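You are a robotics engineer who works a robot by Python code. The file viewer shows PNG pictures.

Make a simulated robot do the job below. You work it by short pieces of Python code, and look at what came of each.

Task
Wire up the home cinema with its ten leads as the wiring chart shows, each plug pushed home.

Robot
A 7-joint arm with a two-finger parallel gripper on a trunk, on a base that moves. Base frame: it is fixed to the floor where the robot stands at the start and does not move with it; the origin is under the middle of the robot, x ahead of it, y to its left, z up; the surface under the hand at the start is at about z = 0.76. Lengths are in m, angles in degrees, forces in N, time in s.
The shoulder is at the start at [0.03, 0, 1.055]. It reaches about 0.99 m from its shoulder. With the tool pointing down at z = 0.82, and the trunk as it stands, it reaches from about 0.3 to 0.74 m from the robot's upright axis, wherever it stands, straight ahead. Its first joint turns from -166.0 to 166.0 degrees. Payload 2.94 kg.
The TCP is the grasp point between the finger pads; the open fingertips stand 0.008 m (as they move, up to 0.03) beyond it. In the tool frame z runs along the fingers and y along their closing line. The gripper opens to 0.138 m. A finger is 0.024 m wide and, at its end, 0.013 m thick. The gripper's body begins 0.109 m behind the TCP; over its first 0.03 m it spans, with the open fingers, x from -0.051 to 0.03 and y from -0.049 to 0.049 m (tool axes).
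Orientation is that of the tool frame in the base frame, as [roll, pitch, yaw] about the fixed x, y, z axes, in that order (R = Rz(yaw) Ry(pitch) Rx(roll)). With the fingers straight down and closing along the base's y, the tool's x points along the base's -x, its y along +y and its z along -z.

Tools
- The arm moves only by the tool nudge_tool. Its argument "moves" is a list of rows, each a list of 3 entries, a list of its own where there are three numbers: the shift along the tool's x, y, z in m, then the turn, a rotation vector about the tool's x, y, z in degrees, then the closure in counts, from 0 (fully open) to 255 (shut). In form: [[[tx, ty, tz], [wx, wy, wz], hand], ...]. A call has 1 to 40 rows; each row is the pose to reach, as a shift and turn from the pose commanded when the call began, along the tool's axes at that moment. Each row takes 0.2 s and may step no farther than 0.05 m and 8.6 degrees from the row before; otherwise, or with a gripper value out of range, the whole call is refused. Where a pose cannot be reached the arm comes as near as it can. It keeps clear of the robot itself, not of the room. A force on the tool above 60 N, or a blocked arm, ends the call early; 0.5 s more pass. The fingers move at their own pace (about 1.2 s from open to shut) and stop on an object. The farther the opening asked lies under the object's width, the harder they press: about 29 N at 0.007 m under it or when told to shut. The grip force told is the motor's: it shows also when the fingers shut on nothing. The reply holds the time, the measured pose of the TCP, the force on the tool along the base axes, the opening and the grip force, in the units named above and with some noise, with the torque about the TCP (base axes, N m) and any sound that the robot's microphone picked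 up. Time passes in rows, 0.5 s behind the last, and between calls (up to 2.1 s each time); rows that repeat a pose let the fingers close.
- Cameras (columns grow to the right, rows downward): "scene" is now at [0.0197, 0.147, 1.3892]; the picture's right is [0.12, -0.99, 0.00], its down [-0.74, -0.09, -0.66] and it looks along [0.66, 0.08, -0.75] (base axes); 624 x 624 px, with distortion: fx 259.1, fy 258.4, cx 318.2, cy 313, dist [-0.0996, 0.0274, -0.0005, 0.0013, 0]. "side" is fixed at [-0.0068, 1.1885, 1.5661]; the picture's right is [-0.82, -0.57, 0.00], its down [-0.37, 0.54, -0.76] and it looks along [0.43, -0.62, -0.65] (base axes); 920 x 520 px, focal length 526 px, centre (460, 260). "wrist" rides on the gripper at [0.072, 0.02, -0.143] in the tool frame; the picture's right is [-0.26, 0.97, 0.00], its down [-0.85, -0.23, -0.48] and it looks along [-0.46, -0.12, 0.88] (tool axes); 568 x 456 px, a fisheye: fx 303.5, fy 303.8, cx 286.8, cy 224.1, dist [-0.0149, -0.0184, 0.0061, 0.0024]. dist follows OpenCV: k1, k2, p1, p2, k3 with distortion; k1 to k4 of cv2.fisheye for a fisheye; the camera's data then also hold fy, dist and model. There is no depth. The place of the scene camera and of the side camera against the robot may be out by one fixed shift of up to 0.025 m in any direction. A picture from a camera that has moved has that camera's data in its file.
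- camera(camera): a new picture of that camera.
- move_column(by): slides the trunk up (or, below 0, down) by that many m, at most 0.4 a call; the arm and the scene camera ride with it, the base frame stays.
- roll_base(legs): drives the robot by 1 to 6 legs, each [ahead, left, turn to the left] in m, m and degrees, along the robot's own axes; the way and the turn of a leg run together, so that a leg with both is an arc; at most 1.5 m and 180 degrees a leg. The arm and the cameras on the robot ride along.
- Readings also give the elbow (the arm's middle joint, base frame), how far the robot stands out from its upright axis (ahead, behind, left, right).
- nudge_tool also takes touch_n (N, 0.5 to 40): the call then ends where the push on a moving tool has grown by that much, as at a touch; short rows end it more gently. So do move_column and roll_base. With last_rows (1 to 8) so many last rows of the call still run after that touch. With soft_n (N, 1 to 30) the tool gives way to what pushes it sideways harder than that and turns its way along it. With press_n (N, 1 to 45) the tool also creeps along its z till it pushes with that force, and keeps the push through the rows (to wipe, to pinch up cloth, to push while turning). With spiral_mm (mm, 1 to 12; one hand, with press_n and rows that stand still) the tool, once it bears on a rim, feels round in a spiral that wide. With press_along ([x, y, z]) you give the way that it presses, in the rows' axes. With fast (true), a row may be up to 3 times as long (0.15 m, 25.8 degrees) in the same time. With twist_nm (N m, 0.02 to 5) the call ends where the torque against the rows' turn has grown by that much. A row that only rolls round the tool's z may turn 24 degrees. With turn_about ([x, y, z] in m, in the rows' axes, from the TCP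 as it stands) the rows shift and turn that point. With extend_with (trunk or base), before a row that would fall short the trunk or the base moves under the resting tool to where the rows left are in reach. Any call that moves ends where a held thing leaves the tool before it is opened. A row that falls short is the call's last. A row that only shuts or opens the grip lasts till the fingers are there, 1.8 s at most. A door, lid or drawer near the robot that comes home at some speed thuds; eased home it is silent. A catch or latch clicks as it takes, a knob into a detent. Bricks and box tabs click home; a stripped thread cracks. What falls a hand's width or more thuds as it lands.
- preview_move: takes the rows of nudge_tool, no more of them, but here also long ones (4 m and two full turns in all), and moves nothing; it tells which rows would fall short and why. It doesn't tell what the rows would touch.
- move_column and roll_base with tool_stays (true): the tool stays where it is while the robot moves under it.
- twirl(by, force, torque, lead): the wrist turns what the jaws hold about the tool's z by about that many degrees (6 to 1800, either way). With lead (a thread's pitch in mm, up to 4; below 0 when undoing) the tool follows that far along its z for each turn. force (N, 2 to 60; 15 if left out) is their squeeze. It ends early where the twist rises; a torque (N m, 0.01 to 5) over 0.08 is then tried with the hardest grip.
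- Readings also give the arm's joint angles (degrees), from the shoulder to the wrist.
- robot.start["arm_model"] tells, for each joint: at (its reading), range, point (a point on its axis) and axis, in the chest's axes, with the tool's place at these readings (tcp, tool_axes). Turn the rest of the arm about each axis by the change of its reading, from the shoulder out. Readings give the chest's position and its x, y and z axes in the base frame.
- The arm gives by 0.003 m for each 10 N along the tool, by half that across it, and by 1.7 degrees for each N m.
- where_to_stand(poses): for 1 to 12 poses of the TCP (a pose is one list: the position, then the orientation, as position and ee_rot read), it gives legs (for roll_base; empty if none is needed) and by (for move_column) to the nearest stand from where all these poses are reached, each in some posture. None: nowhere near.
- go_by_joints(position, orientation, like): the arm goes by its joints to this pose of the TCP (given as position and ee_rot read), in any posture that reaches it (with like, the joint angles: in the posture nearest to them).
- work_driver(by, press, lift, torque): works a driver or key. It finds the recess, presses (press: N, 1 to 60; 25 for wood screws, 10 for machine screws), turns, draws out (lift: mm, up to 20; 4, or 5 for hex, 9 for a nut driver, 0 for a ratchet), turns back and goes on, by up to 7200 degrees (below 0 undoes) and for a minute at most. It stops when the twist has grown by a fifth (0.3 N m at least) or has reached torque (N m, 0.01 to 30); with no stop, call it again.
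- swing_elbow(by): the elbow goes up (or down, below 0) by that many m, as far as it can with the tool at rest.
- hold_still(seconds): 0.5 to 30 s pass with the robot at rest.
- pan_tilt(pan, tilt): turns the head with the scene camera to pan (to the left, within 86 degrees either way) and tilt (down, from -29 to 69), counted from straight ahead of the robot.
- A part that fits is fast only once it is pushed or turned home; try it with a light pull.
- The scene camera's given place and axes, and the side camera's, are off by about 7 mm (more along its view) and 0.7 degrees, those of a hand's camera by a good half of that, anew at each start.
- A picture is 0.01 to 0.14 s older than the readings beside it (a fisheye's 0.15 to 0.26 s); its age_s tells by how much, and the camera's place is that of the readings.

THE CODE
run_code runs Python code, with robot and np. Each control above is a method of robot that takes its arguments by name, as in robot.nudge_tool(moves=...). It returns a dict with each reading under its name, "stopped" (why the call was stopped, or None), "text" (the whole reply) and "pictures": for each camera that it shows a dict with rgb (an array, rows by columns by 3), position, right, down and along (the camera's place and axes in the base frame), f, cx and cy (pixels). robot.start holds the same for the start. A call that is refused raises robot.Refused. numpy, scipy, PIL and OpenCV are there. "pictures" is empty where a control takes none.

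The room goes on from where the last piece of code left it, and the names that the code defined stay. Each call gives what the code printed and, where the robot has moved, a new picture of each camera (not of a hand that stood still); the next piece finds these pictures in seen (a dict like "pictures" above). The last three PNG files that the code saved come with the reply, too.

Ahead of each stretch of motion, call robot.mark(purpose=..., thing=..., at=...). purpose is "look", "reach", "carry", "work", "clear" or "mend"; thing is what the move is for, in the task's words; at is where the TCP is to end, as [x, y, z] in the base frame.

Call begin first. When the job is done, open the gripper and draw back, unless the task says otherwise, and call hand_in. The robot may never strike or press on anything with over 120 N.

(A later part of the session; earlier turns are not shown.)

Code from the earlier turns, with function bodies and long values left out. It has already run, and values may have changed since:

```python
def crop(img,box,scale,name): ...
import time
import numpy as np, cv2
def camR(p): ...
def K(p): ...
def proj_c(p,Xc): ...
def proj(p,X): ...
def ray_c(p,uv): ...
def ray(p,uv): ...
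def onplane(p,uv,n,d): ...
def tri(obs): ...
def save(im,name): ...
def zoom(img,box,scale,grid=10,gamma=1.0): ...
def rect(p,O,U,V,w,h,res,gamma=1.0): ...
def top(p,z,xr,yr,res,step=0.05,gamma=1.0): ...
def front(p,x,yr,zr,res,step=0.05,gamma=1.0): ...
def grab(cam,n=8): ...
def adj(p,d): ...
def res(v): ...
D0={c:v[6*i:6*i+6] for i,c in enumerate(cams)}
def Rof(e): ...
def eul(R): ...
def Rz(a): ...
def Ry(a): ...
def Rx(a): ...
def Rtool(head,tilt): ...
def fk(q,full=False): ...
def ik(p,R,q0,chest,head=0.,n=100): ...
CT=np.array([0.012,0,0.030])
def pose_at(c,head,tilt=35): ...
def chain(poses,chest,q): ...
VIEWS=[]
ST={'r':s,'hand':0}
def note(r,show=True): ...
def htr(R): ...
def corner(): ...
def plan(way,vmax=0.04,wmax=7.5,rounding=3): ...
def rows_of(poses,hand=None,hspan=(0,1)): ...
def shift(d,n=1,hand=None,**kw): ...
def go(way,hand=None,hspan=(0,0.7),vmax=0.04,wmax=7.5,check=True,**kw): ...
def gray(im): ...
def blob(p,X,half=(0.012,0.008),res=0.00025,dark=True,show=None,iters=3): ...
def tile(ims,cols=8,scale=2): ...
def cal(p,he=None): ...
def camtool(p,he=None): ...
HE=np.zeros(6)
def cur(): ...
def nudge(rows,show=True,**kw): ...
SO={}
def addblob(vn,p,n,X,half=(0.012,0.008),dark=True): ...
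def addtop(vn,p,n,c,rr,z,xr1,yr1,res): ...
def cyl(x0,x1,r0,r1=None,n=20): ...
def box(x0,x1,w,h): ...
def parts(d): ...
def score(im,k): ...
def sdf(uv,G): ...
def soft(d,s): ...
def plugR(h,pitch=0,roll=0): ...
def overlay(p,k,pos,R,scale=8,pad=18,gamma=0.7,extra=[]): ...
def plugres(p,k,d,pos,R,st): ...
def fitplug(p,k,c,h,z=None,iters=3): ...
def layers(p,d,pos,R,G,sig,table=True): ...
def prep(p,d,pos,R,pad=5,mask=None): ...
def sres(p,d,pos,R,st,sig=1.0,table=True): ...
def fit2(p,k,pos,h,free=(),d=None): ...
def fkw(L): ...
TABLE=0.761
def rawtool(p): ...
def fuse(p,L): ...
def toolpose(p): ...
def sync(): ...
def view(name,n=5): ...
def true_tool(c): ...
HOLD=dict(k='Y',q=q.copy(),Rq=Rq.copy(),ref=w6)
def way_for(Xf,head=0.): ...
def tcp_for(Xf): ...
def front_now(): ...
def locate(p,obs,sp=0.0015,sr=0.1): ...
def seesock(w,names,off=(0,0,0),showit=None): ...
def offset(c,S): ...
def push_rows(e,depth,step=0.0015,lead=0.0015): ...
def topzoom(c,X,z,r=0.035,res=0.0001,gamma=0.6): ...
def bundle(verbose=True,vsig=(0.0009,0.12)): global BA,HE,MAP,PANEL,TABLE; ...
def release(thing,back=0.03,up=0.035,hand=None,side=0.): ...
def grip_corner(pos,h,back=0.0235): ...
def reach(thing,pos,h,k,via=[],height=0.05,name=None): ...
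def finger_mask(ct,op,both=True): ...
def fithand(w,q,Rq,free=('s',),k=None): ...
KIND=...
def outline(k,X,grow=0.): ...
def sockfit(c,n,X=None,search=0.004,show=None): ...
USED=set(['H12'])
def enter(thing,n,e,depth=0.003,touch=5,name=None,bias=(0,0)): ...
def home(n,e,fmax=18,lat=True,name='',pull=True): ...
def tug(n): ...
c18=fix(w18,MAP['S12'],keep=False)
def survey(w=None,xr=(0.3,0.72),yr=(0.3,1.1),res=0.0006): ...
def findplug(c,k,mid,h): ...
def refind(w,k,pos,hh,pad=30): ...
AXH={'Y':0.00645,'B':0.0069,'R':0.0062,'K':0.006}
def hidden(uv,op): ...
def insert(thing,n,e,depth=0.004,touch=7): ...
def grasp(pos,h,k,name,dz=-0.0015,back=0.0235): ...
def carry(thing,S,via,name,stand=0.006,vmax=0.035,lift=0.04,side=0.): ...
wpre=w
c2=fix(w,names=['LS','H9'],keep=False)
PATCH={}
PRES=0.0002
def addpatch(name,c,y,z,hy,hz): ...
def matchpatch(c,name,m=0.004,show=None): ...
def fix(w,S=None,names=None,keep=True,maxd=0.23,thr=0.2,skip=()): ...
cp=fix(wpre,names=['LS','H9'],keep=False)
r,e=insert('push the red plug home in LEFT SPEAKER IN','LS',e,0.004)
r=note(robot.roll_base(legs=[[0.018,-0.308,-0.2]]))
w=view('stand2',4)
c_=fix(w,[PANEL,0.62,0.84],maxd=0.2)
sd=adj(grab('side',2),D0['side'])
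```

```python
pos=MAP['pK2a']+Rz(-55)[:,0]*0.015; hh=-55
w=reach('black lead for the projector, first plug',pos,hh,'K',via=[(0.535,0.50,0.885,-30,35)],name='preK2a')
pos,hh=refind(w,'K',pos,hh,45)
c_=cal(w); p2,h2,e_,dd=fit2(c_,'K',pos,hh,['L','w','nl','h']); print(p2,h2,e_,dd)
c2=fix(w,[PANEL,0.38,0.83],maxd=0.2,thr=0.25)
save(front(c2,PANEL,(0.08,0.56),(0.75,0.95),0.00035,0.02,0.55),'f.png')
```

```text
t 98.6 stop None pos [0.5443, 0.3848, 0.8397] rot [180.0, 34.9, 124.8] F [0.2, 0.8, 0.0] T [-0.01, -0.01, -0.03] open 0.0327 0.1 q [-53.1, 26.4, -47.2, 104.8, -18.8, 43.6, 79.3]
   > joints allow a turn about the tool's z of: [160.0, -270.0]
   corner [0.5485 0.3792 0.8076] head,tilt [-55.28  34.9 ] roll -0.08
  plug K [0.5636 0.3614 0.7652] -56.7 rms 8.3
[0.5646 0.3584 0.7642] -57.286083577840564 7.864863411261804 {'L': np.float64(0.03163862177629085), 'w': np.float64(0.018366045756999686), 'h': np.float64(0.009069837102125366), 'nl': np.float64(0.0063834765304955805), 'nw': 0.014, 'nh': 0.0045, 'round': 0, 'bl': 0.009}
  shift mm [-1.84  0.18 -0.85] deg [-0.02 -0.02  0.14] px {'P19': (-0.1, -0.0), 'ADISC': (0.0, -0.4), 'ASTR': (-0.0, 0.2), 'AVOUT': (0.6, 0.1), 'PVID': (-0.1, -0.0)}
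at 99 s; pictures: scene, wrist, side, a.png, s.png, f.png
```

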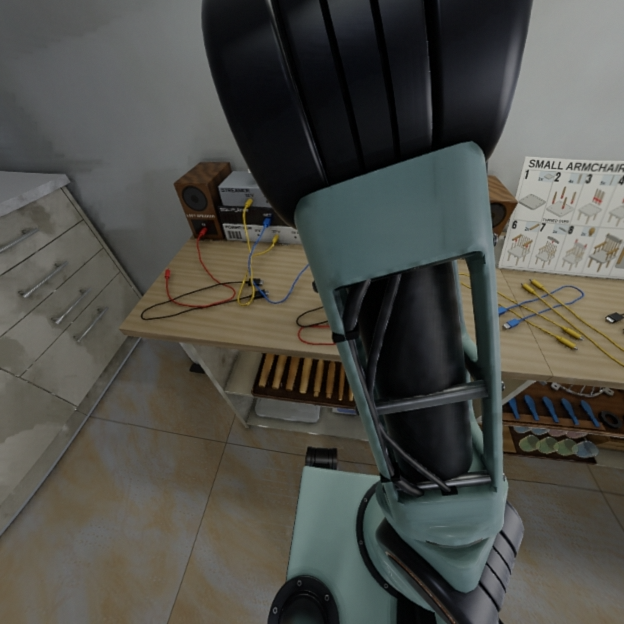

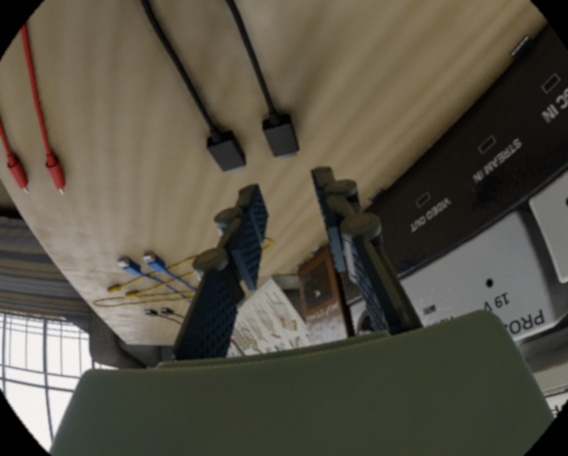

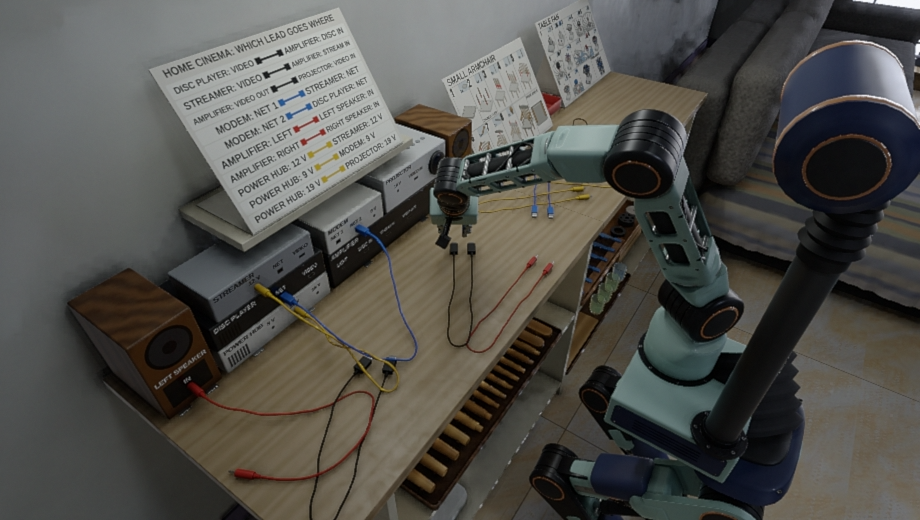

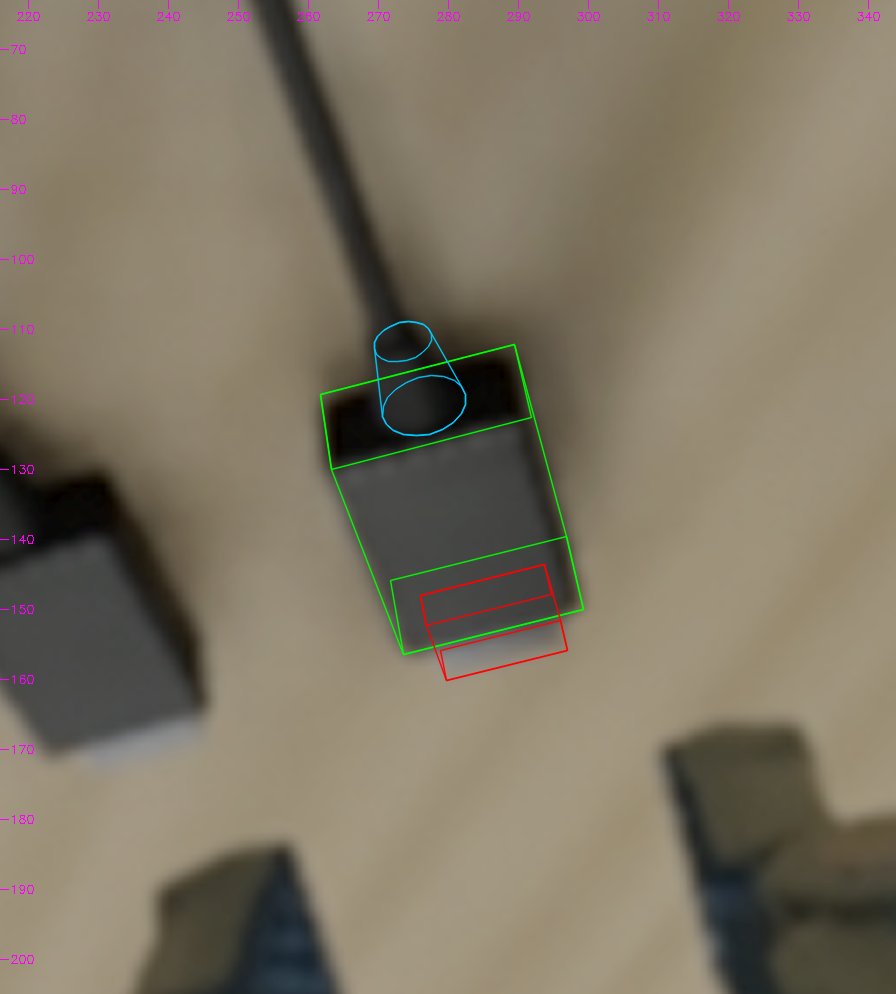

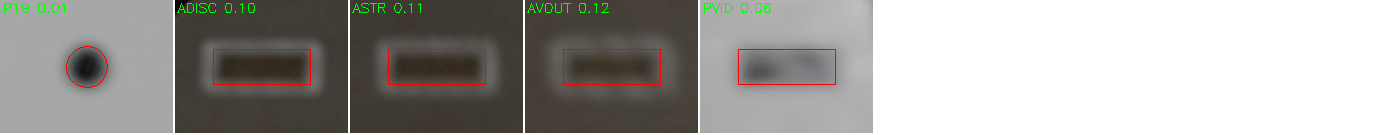

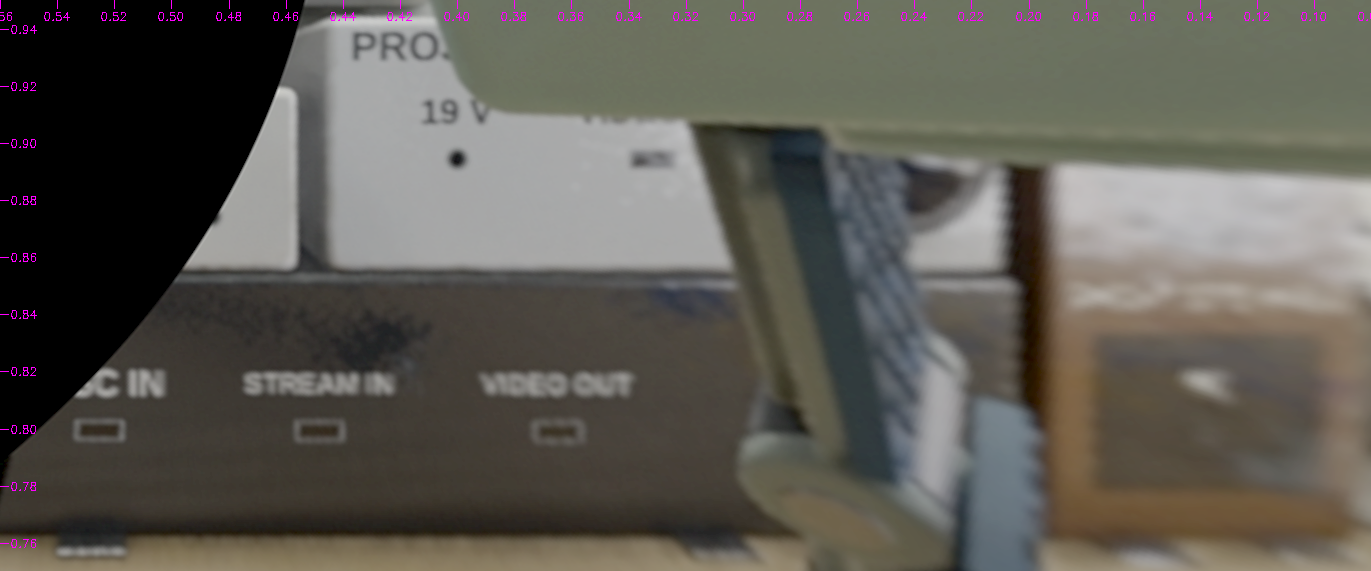

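```python
w=grasp(pos+[0.0005,0,0],-56,'K','gripK2a')
c2=fix(w,[PANEL,0.42,0.80],maxd=0.13,thr=0.25); t_,R_=true_tool(c2); print('corner over table mm',((t_+R_@CT)[2]-TABLE)*1e3)
for k in [('preMN2','AVOUT'),('preK2a','PVID')]+[k for k in SO if k[1]=='AVOUT' and k[0] not in('preK2a','gripK2a')]: SO.pop(k,None)
# keep the fit small: drop near-duplicate views
for k in [k for k in SO if k[0].startswith(('home','inS12','inDNET','inMN2','inLS'))]: SO.pop(k)
HEold=HE.copy(); t=time.time(); bundle(False); print(time.time()-t); print({n:MAP[n] for n in ('ADISC','ASTR','AVOUT','PVID','P19','ALEFT','M9')})
HOLD['q'],_=fithand(w,HOLD['q'],HOLD['Rq'])
save(overlay(camtool(w),'K',HOLD['q'],HOLD['Rq'],9,22,0.6),'g.png')
```

```text
t 100.6 stop None pos [0.5455, 0.3854, 0.79] rot [-179.9, 34.9, 124.4] F [0.7, -0.3, -0.6] T [0.0, -0.02, -0.03] open 0.0212 28.8 q [-51.4, 31.5, -45.6, 106.9, -17.2, 37.6, 81.5]
   > joints allow a turn about the tool's z of: [150.0, -280.0]
   corner [0.5509 0.38   0.7599] head,tilt [-55.58  34.91] roll -0.04
  in hand {'s': np.float64(-2.64)} rms 7.8
  corner is 20.9 mm behind the front
  shift mm [ 0.13 -1.11 -0.62] deg [-0.    0.03 -0.02] px {'ASTR': (-0.0, 0.0), 'AVOUT': (0.0, -0.0)}
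corner over table mm -0.4231902022069356
HE [ 0.1413 -0.5833 -5.2592] [ 0.3007 -0.2183  0.3721] sd [0.3439 0.3033 0.56  ] [0.0712 0.0732 0.0656]
tips,table,panel [0.0078 0.029  0.7602 0.693 ] [0.0005 0.0008 0.0007 0.0005] rms 0.45889961748382946 stands [-0.0017  0.     -0.0001  0.      0.     -0.     -0.001  -0.0007  0.0001]
Q [-0.0119 -0.0001  0.0397] ex 0.0008709870664929986 seat [ 0.2839 -0.0637  0.1213] grip h 5.902247077391842 corner h 0.18899943052708146
19.154146671295166
{'ADISC': array([0.6931, 0.5251, 0.7997]), 'ASTR': array([0.6932, 0.4482, 0.7995]), 'AVOUT': array([0.693 , 0.3648, 0.7993]), 'PVID': array([0.6932, 0.3319, 0.8945]), 'P19': array([0.6931, 0.4001, 0.8946]), 'ALEFT': array([0.6933, 0.6005, 0.7995]), 'M9': array([0.693 , 0.4862, 0.8747])}
  in hand {'s': np.float64(0.15)} rms 7.7
at 101 s; pictures: scene, wrist, side, s.png, g.png
```

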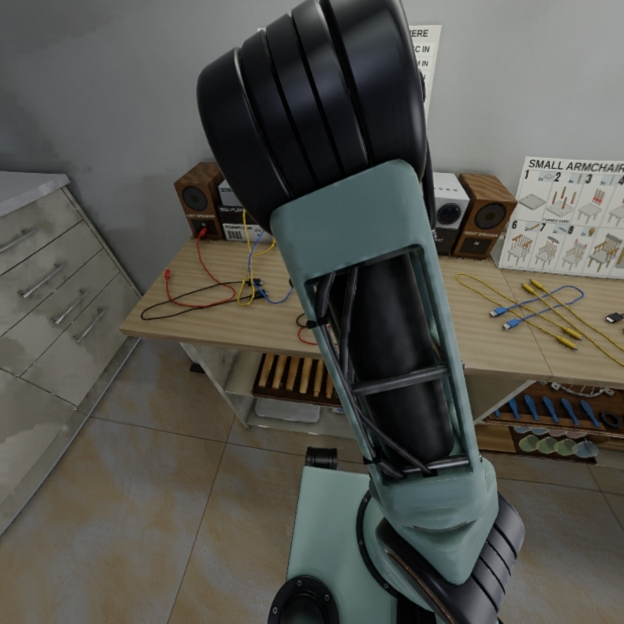

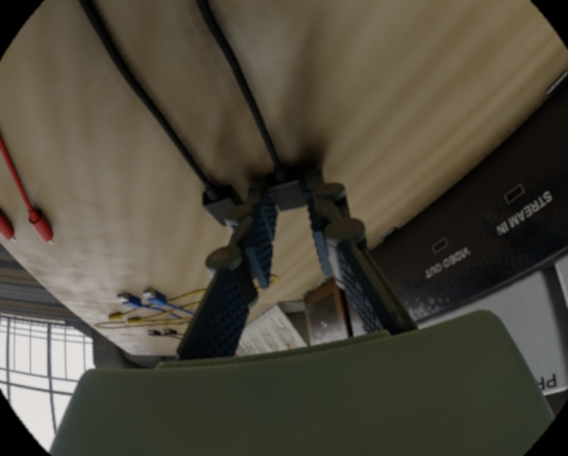

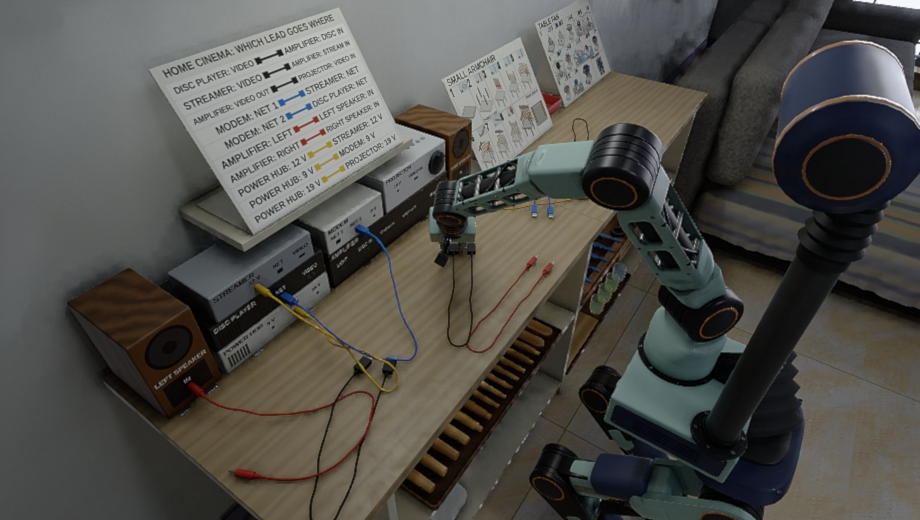

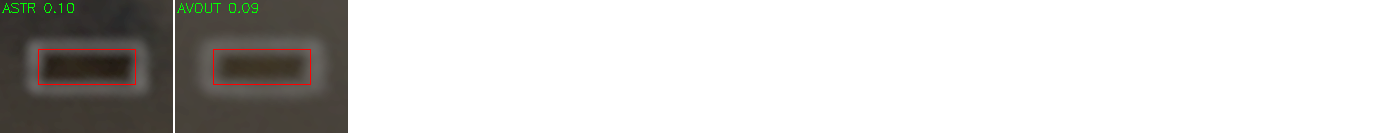

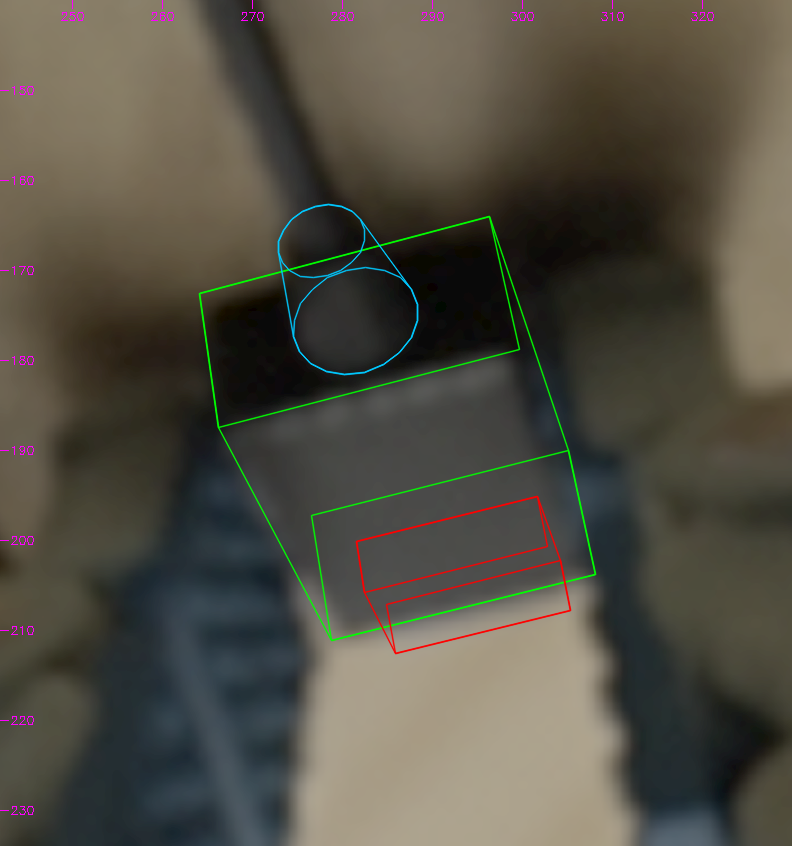

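```python
HOLD['q']=HOLD['q']-HOLD['Rq'][:,2]*0.0002+HOLD['Rq'][:,0]*0.0004
cp=fix([v_ for v_ in VIEWS if v_['name']=='preK2a'][0],names=['P19','ADISC','ASTR','AVOUT'],keep=False)
addpatch('tSTREAM',cp,0.448,0.8155,0.028,0.007)
w=carry('black lead for the projector, plug for AMPLIFIER VIDEO OUT',MAP['AVOUT'],[(0.585,0.37,0.80,-15,35)],'preAVOUT',lift=0.035)
c_=fix(w,MAP['AVOUT'],skip=('AVOUT','ARIGHT','RS'),thr=0.22); e=offset(c_,MAP['AVOUT']); print(proj(c_,outline('K',MAP['AVOUT'],0.0006)))
for n in ('ARIGHT','RS'): print(n,sockfit(c_,n,search=0.005)[1:])
```

```text
shift mm [-1.53  0.37 -0.74] deg [-0.08  0.04  0.08] px {'P19': (-0.0, 0.0), 'ADISC': (-0.1, -0.1), 'ASTR': (0.0, -0.0), 'AVOUT': (0.1, 0.0)}
t 103.4 stop None pos [0.6487, 0.3654, 0.8253] rot [-179.9, 35.1, 180.0] F [0.3, -0.2, 0.0] T [0.03, 0.05, 0.02] open 0.0212 28.6 q [2.2, 23.5, -0.5, 101.8, 3.9, 19.7, -5.4]
   > joints allow a turn about the tool's z of: [220.0, -220.0]
   corner [0.6558 0.3651 0.7934] head,tilt [-0.11 35.11] roll -0.13
  nose-socket mm [-5.76  0.26  0.24] plug roll,pitch(down+),yaw [-0.09 -0.2  -0.11]
  shift mm [-2.61 -0.25 -0.5 ] deg [ 0.04  0.06 -0.07] px {'M9': (0.0, 0.1), 'ADISC': (-0.1, 0.1), 'ASTR': (-0.2, -0.1), 'tSTREAM': (0.2, -0.1)}
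  nose-socket mm [-8.5  -0.16 -0.46] plug roll,pitch(down+),yaw [-0.05 -0.14 -0.19]
[[309.2161 214.6143]
 [287.9135 219.834 ]
 [286.5784 212.1774]
 [307.5787 206.9723]]
ARIGHT (array([0.6935, 0.2606, 0.7993]), np.float64(0.04893342563158937))
RS (array([0.6935, 0.1416, 0.7992]), np.float64(0.08073415498248077))
at 103 s; pictures: scene, wrist, side, f.png, g.png
```

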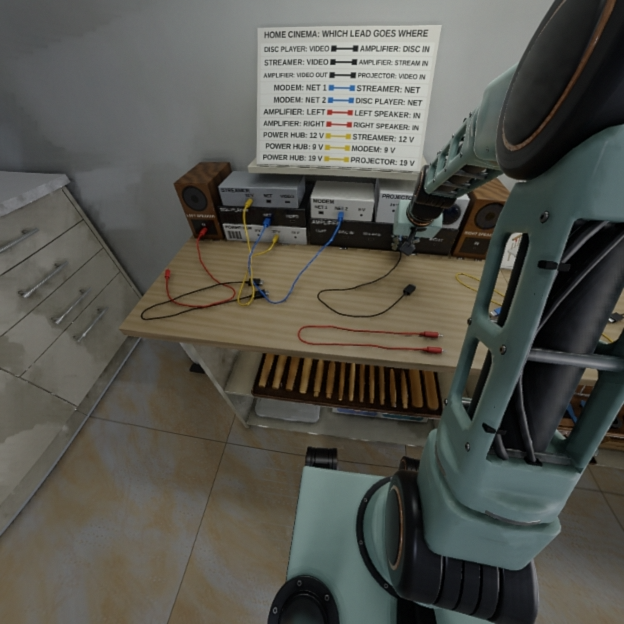

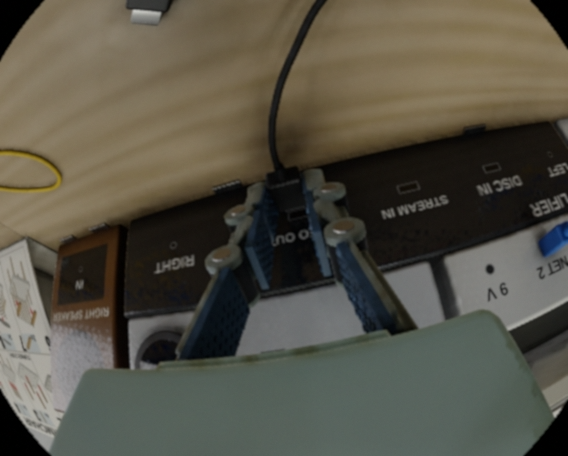

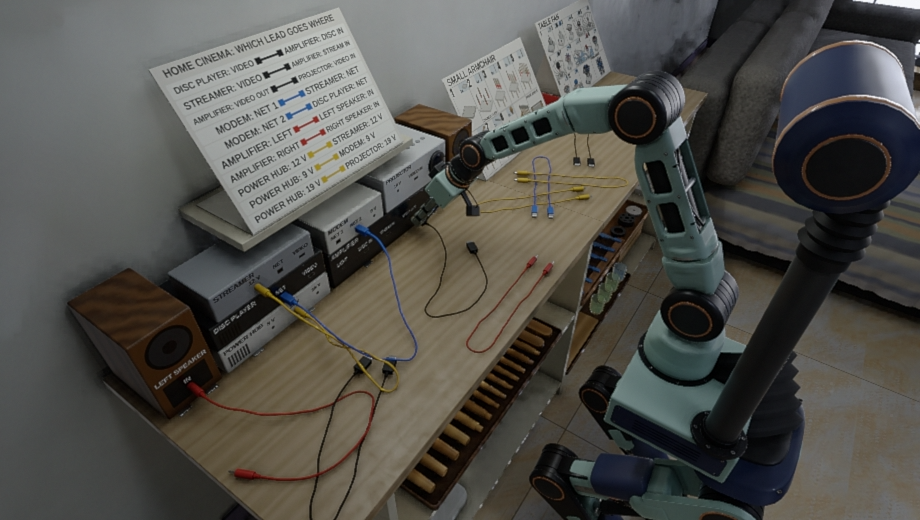

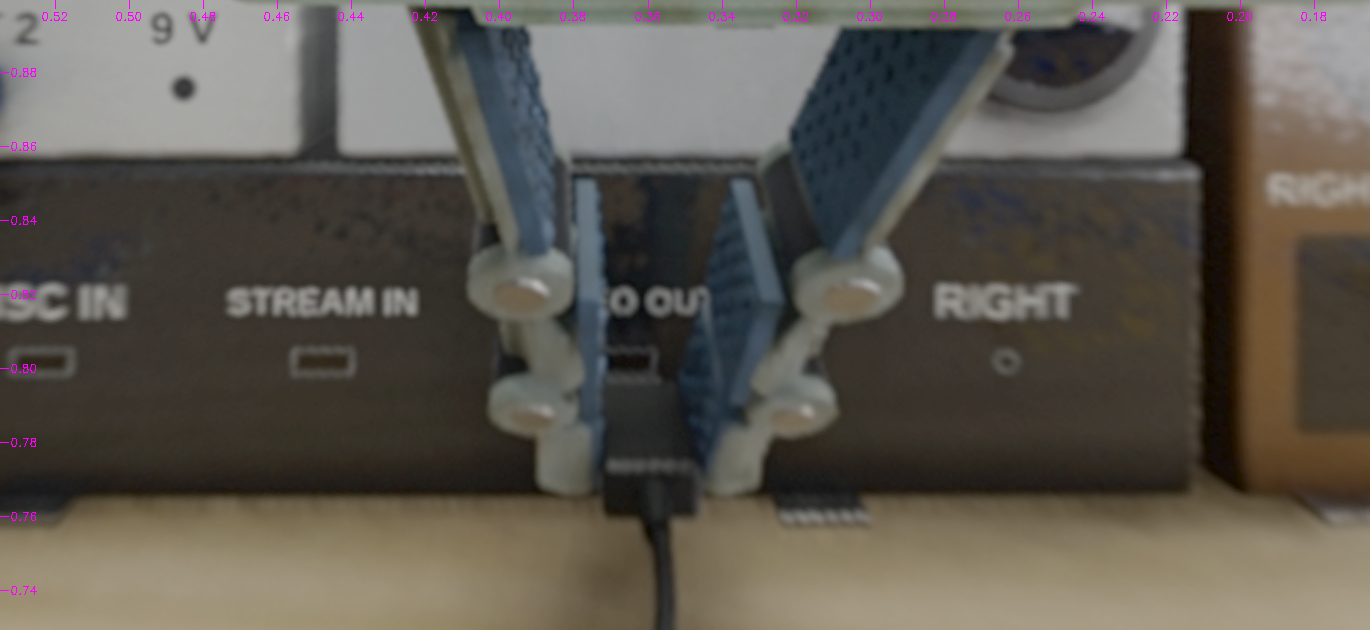

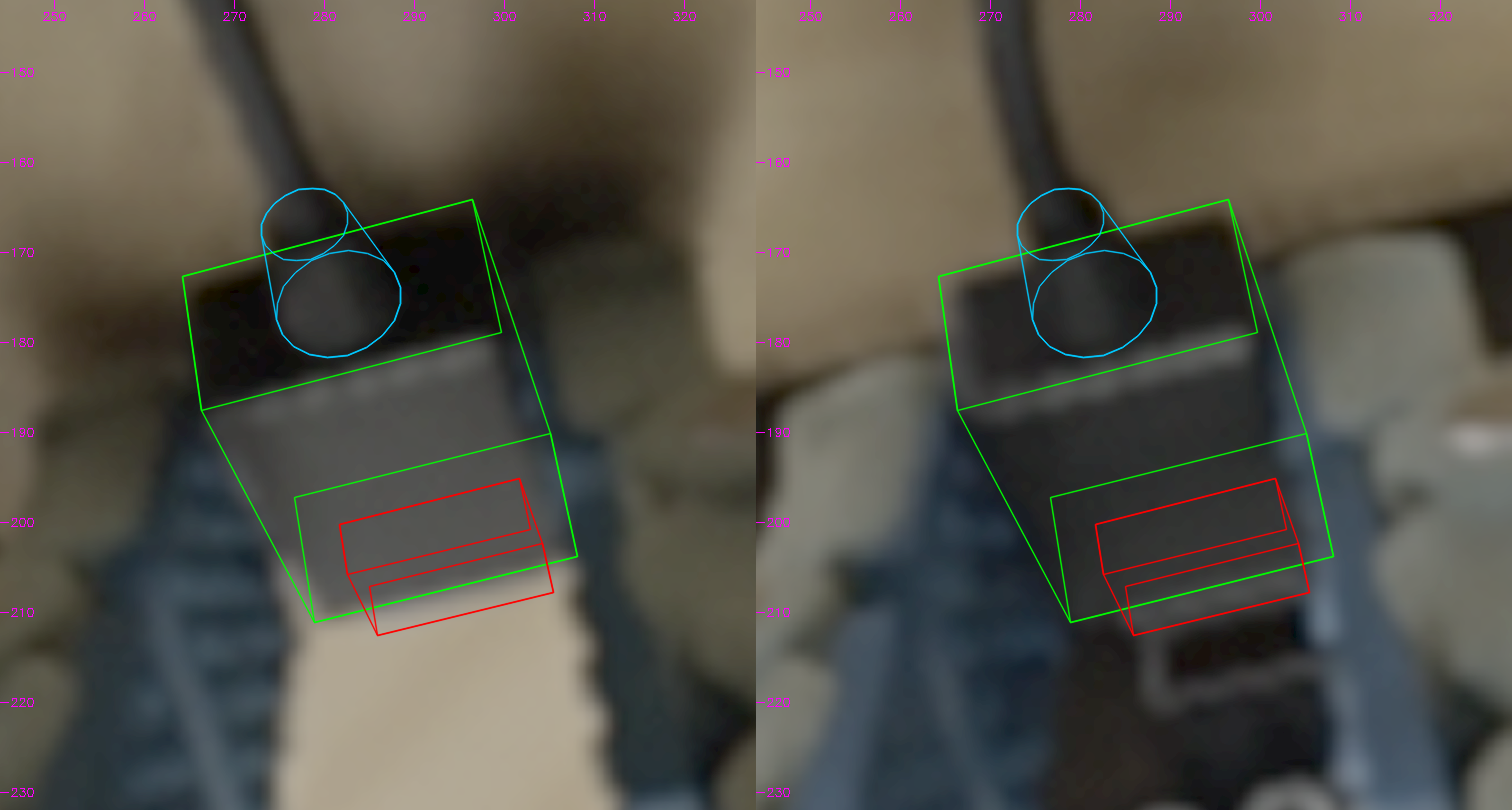

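```python
MAP['ARIGHT']=np.array([PANEL,0.2604,0.7994]); MAP['RS']=np.array([PANEL,0.1412,0.799])
c_=fix(w,MAP['AVOUT'],skip=('AVOUT',),thr=0.22); e=offset(c_,MAP['AVOUT'])
cAV=c_; addpatch('tRIGHT',cAV,0.2604,0.8155,0.022,0.007)
r,e=insert('push the black plug home in AMPLIFIER VIDEO OUT','AVOUT',e,0.004)
```

```text
shift mm [-2.97 -0.07 -0.45] deg [ 0.04  0.05 -0.16] px {'M9': (0.0, 0.1), 'ADISC': (-0.1, 0.1), 'ASTR': (-0.1, -0.0), 'RS': (-0.0, -0.1), 'ARIGHT': (-0.0, 0.1), 'tSTREAM': (0.3, -0.1)}
  nose-socket mm [-8.87 -0.26 -0.37] plug roll,pitch(down+),yaw [-0.05 -0.15 -0.27]
t 105.3 stop stopped in row 7: the force on the tool changed by as much as was asked; the commanded pose now lies on the row's line, as far along as the tool got pos [0.6546, 0.3641, 0.8257] rot [-180.0, 34.8, 179.7] F [-2.0, -0.2, 0.8] T [-0.01, 0.01, -0.03] open 0.0212 28.9 q [1.8, 24.4, -0.9, 99.8, 3.7, 21.2, -4.9]
   > joints allow a turn about the tool's z of: [220.0, -220.0]
   > stopped in row 7: the force on the tool changed by as much as was asked; the commanded pose now lies on the row's line, as far along as the tool got
   corner [0.6622 0.3652 0.7948] head,tilt [-0.37 34.71] roll -0.13
  shift mm [-0.42 -1.38 -0.68] deg [ 0.01  0.05 -0.05] px {'M9': (-0.0, 0.1), 'ADISC': (-0.1, 0.1), 'ASTR': (-0.1, -0.1), 'RS': (0.1, -0.1), 'ARIGHT': (-0.1, 0.2), 'tSTREAM': (0.3, -0.2), 'tRIGHT': (0.0, 0.0)}
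  nose-socket mm [ 0.11 -1.38  0.63] plug roll,pitch(down+),yaw [-0.08  0.25 -0.42]
NOT CLEARLY IN
at 105 s; pictures: scene, wrist, side, g.png
```

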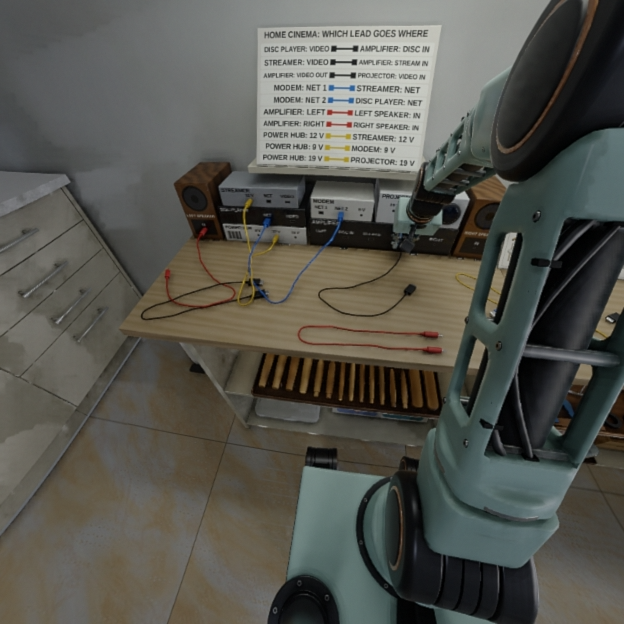

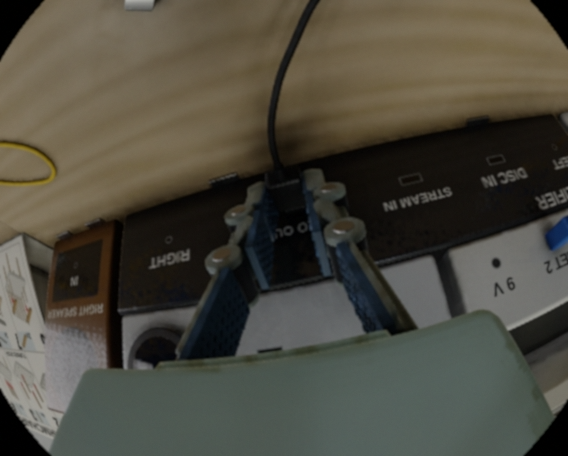

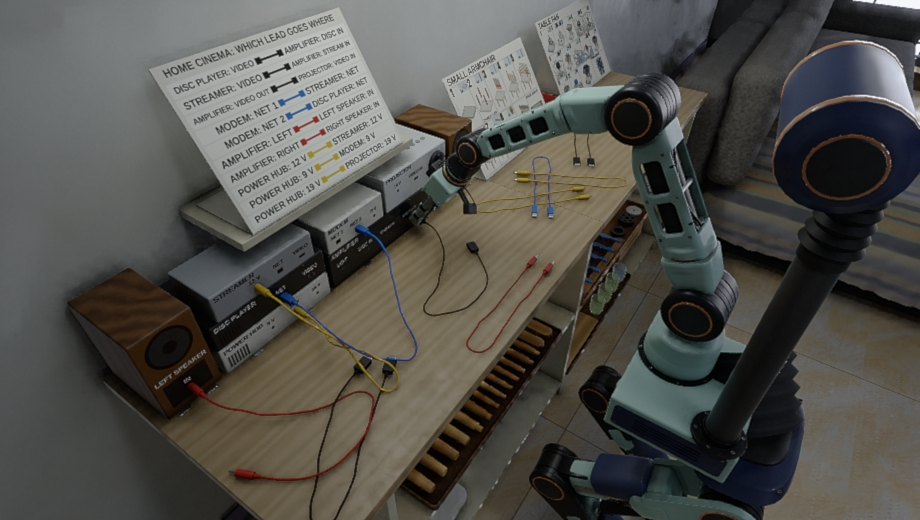

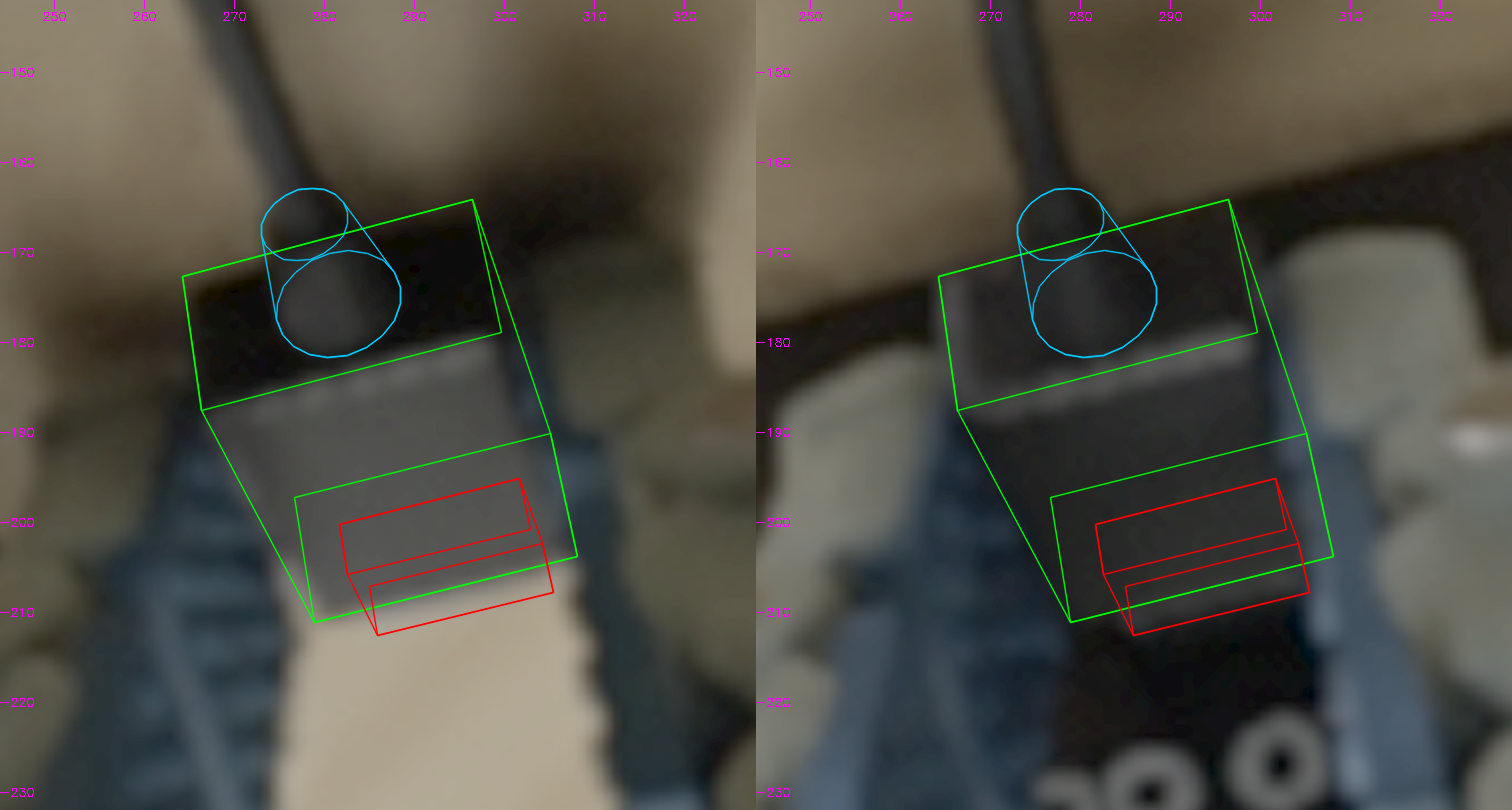

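```python
def reenter(n,e,name,extra=0.0004,depth=0.004,touch=7):
    p,R=cur(); d=-np.array(e[1:]); d=d+np.sign(d)*extra*(np.abs(d)>0.0004)
    pts=[np.r_[-0.0008,d*0.5],np.r_[-0.0006,d]]+[np.r_[x,d] for x in np.linspace(0,depth-e[0],5)[1:]]
    r=nudge(rows_of([(p+a,R) for a in pts]),touch_n=touch); w=view('in'+n+name,4); c=fix(w,MAP[n],skip=(n,)); e=offset(c,MAP[n])
    save(np.hstack([overlay(camtool(w_),HOLD['k'],HOLD['q'],HOLD['Rq'],9,20,0.55) for w_ in (HOLD['ref'],w)]),'g.png')
    return r,e
r,e=reenter('AVOUT',e,'b')
```

```text
t 106.8 stop None pos [0.6565, 0.3669, 0.8257] rot [-179.9, 35.1, 179.7] F [-5.0, -0.5, 2.1] T [-0.02, 0.07, -0.02] open 0.0212 28.4 q [1.6, 24.7, -0.9, 99.8, 3.7, 20.5, -4.7]
   > joints allow a turn about the tool's z of: [220.0, -220.0]
   corner [0.6645 0.367  0.7942] head,tilt [-0.37 35.1 ] roll -0.08
  shift mm [-0.84 -1.62 -0.8 ] deg [-0.01  0.03 -0.09] px {'M9': (0.0, 0.1), 'ADISC': (-0.1, 0.1), 'ASTR': (-0.1, -0.0), 'RS': (0.1, -0.1), 'ARIGHT': (-0.0, 0.1), 'tSTREAM': (0.3, -0.2), 'tRIGHT': (-0.0, -0.0)}
  nose-socket mm [1.96 0.08 0.11] plug roll,pitch(down+),yaw [-0.04 -0.16 -0.46]
at 107 s; pictures: scene, wrist, side, g.png
```

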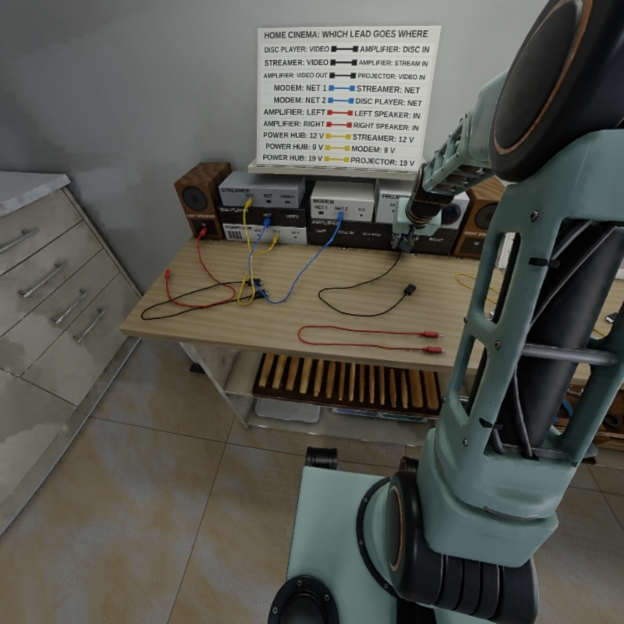

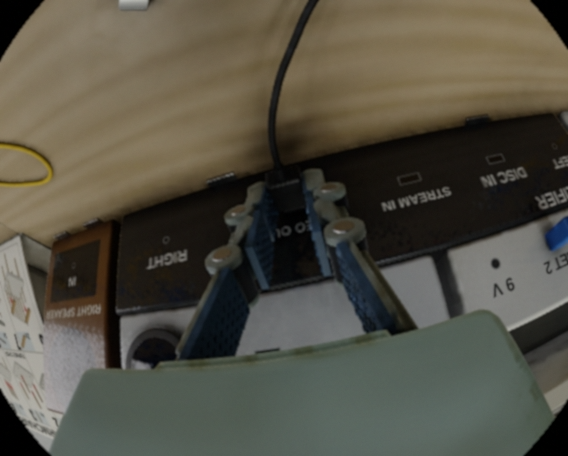

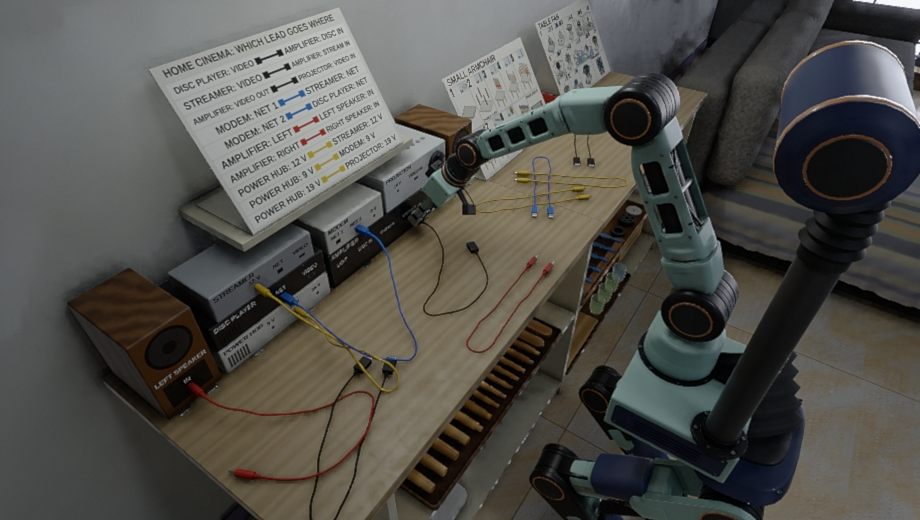

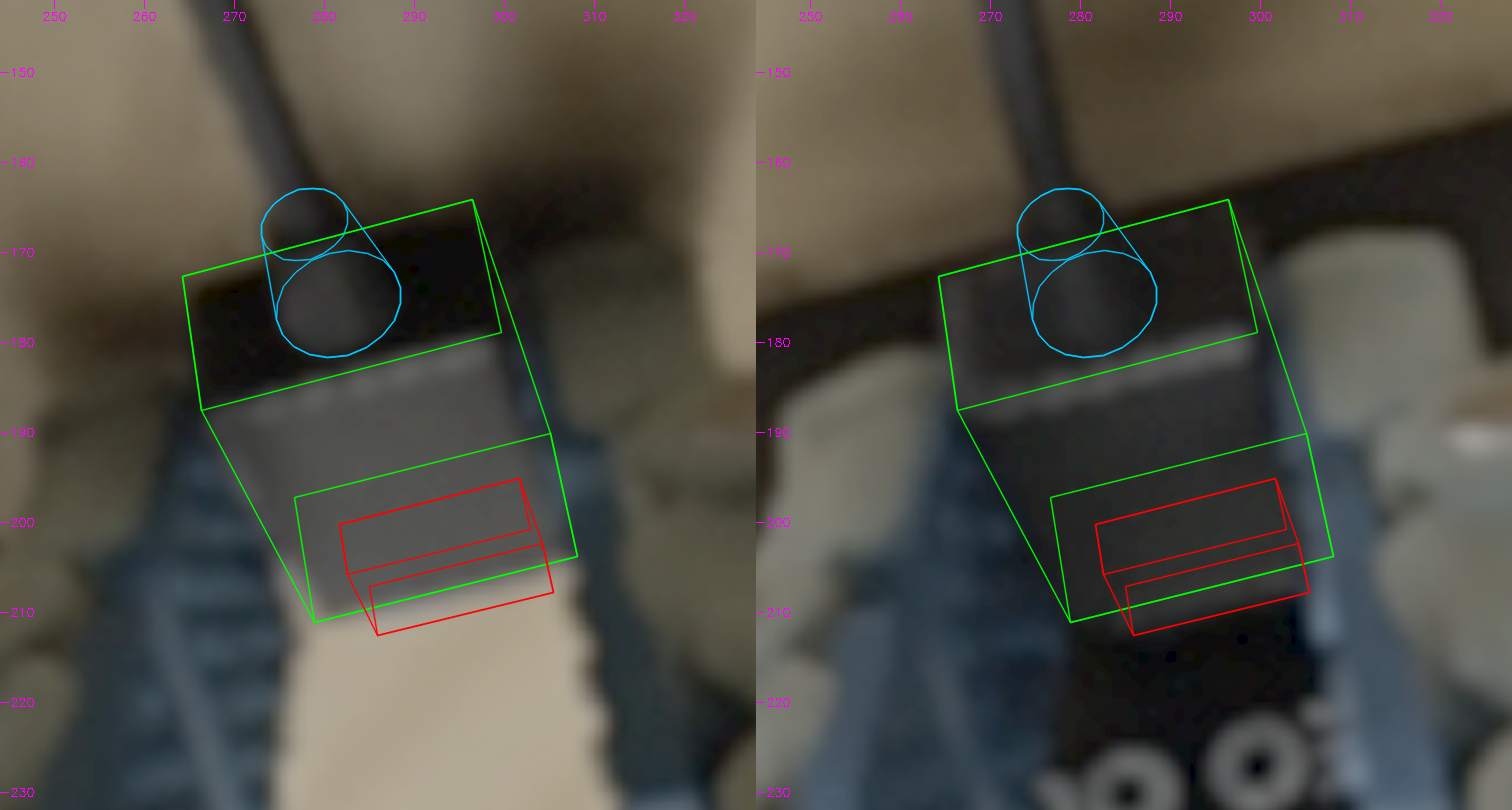

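```python
r,e=home('AVOUT',e,fmax=20)
```

```text
t 109.2 stop stopped in row 8: the force on the tool changed by as much as was asked; the commanded pose now lies on the row's line, as far along as the tool got pos [0.6646, 0.3656, 0.8262] rot [180.0, 34.6, 179.9] F [-4.0, -0.5, 1.3] T [-0.01, 0.04, 0.04] open 0.0212 28.4 q [1.9, 25.8, -0.7, 97.8, 3.7, 21.9, -5.0]
   > joints allow a turn about the tool's z of: [220.0, -220.0]
   > heard: snap
   > stopped in row 8: the force on the tool changed by as much as was asked; the commanded pose now lies on the row's line, as far along as the tool got
   corner [0.6713 0.3662 0.7939] head,tilt [-0.11 34.59] roll -0.07
  shift mm [-0.67 -0.97 -0.43] deg [ 0.    0.04 -0.02] px {'M9': (-0.0, 0.1), 'ADISC': (-0.1, 0.1), 'ASTR': (-0.0, -0.1), 'RS': (0.1, -0.1), 'ARIGHT': (-0.1, 0.2), 'tSTREAM': (0.3, -0.2), 'tRIGHT': (-0.0, -0.0)}
  nose-socket mm [ 9.02  0.33 -0.06] plug roll,pitch(down+),yaw [-0.02  0.35 -0.14]
t 109.8 stop None pos [0.6642, 0.3657, 0.8257] rot [-179.9, 35.4, 179.8] F [4.4, -2.2, -0.1] T [-0.03, -0.13, -0.03] open 0.0212 28.6 q [1.9, 25.4, -0.7, 98.9, 3.8, 20.4, -5.0]
   > joints allow a turn about the tool's z of: [220.0, -220.0]
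   corner [0.6711 0.3662 0.7933] head,tilt [-0.22 35.4 ] roll -0.09
  shift mm [-0.22 -1.01 -0.15] deg [ 0.05  0.06 -0.02] px {'M9': (-0.1, 0.1), 'ADISC': (-0.1, 0.1), 'ASTR': (0.0, -0.1), 'RS': (0.1, -0.1), 'ARIGHT': (-0.1, 0.2), 'tSTREAM': (0.3, -0.2), 'tRIGHT': (-0.0, 0.0)}
  nose-socket mm [ 9.08  0.3  -0.  ] plug roll,pitch(down+),yaw [ 0.   -0.43 -0.24]
at 110 s; pictures: scene, wrist, side, g.png
```

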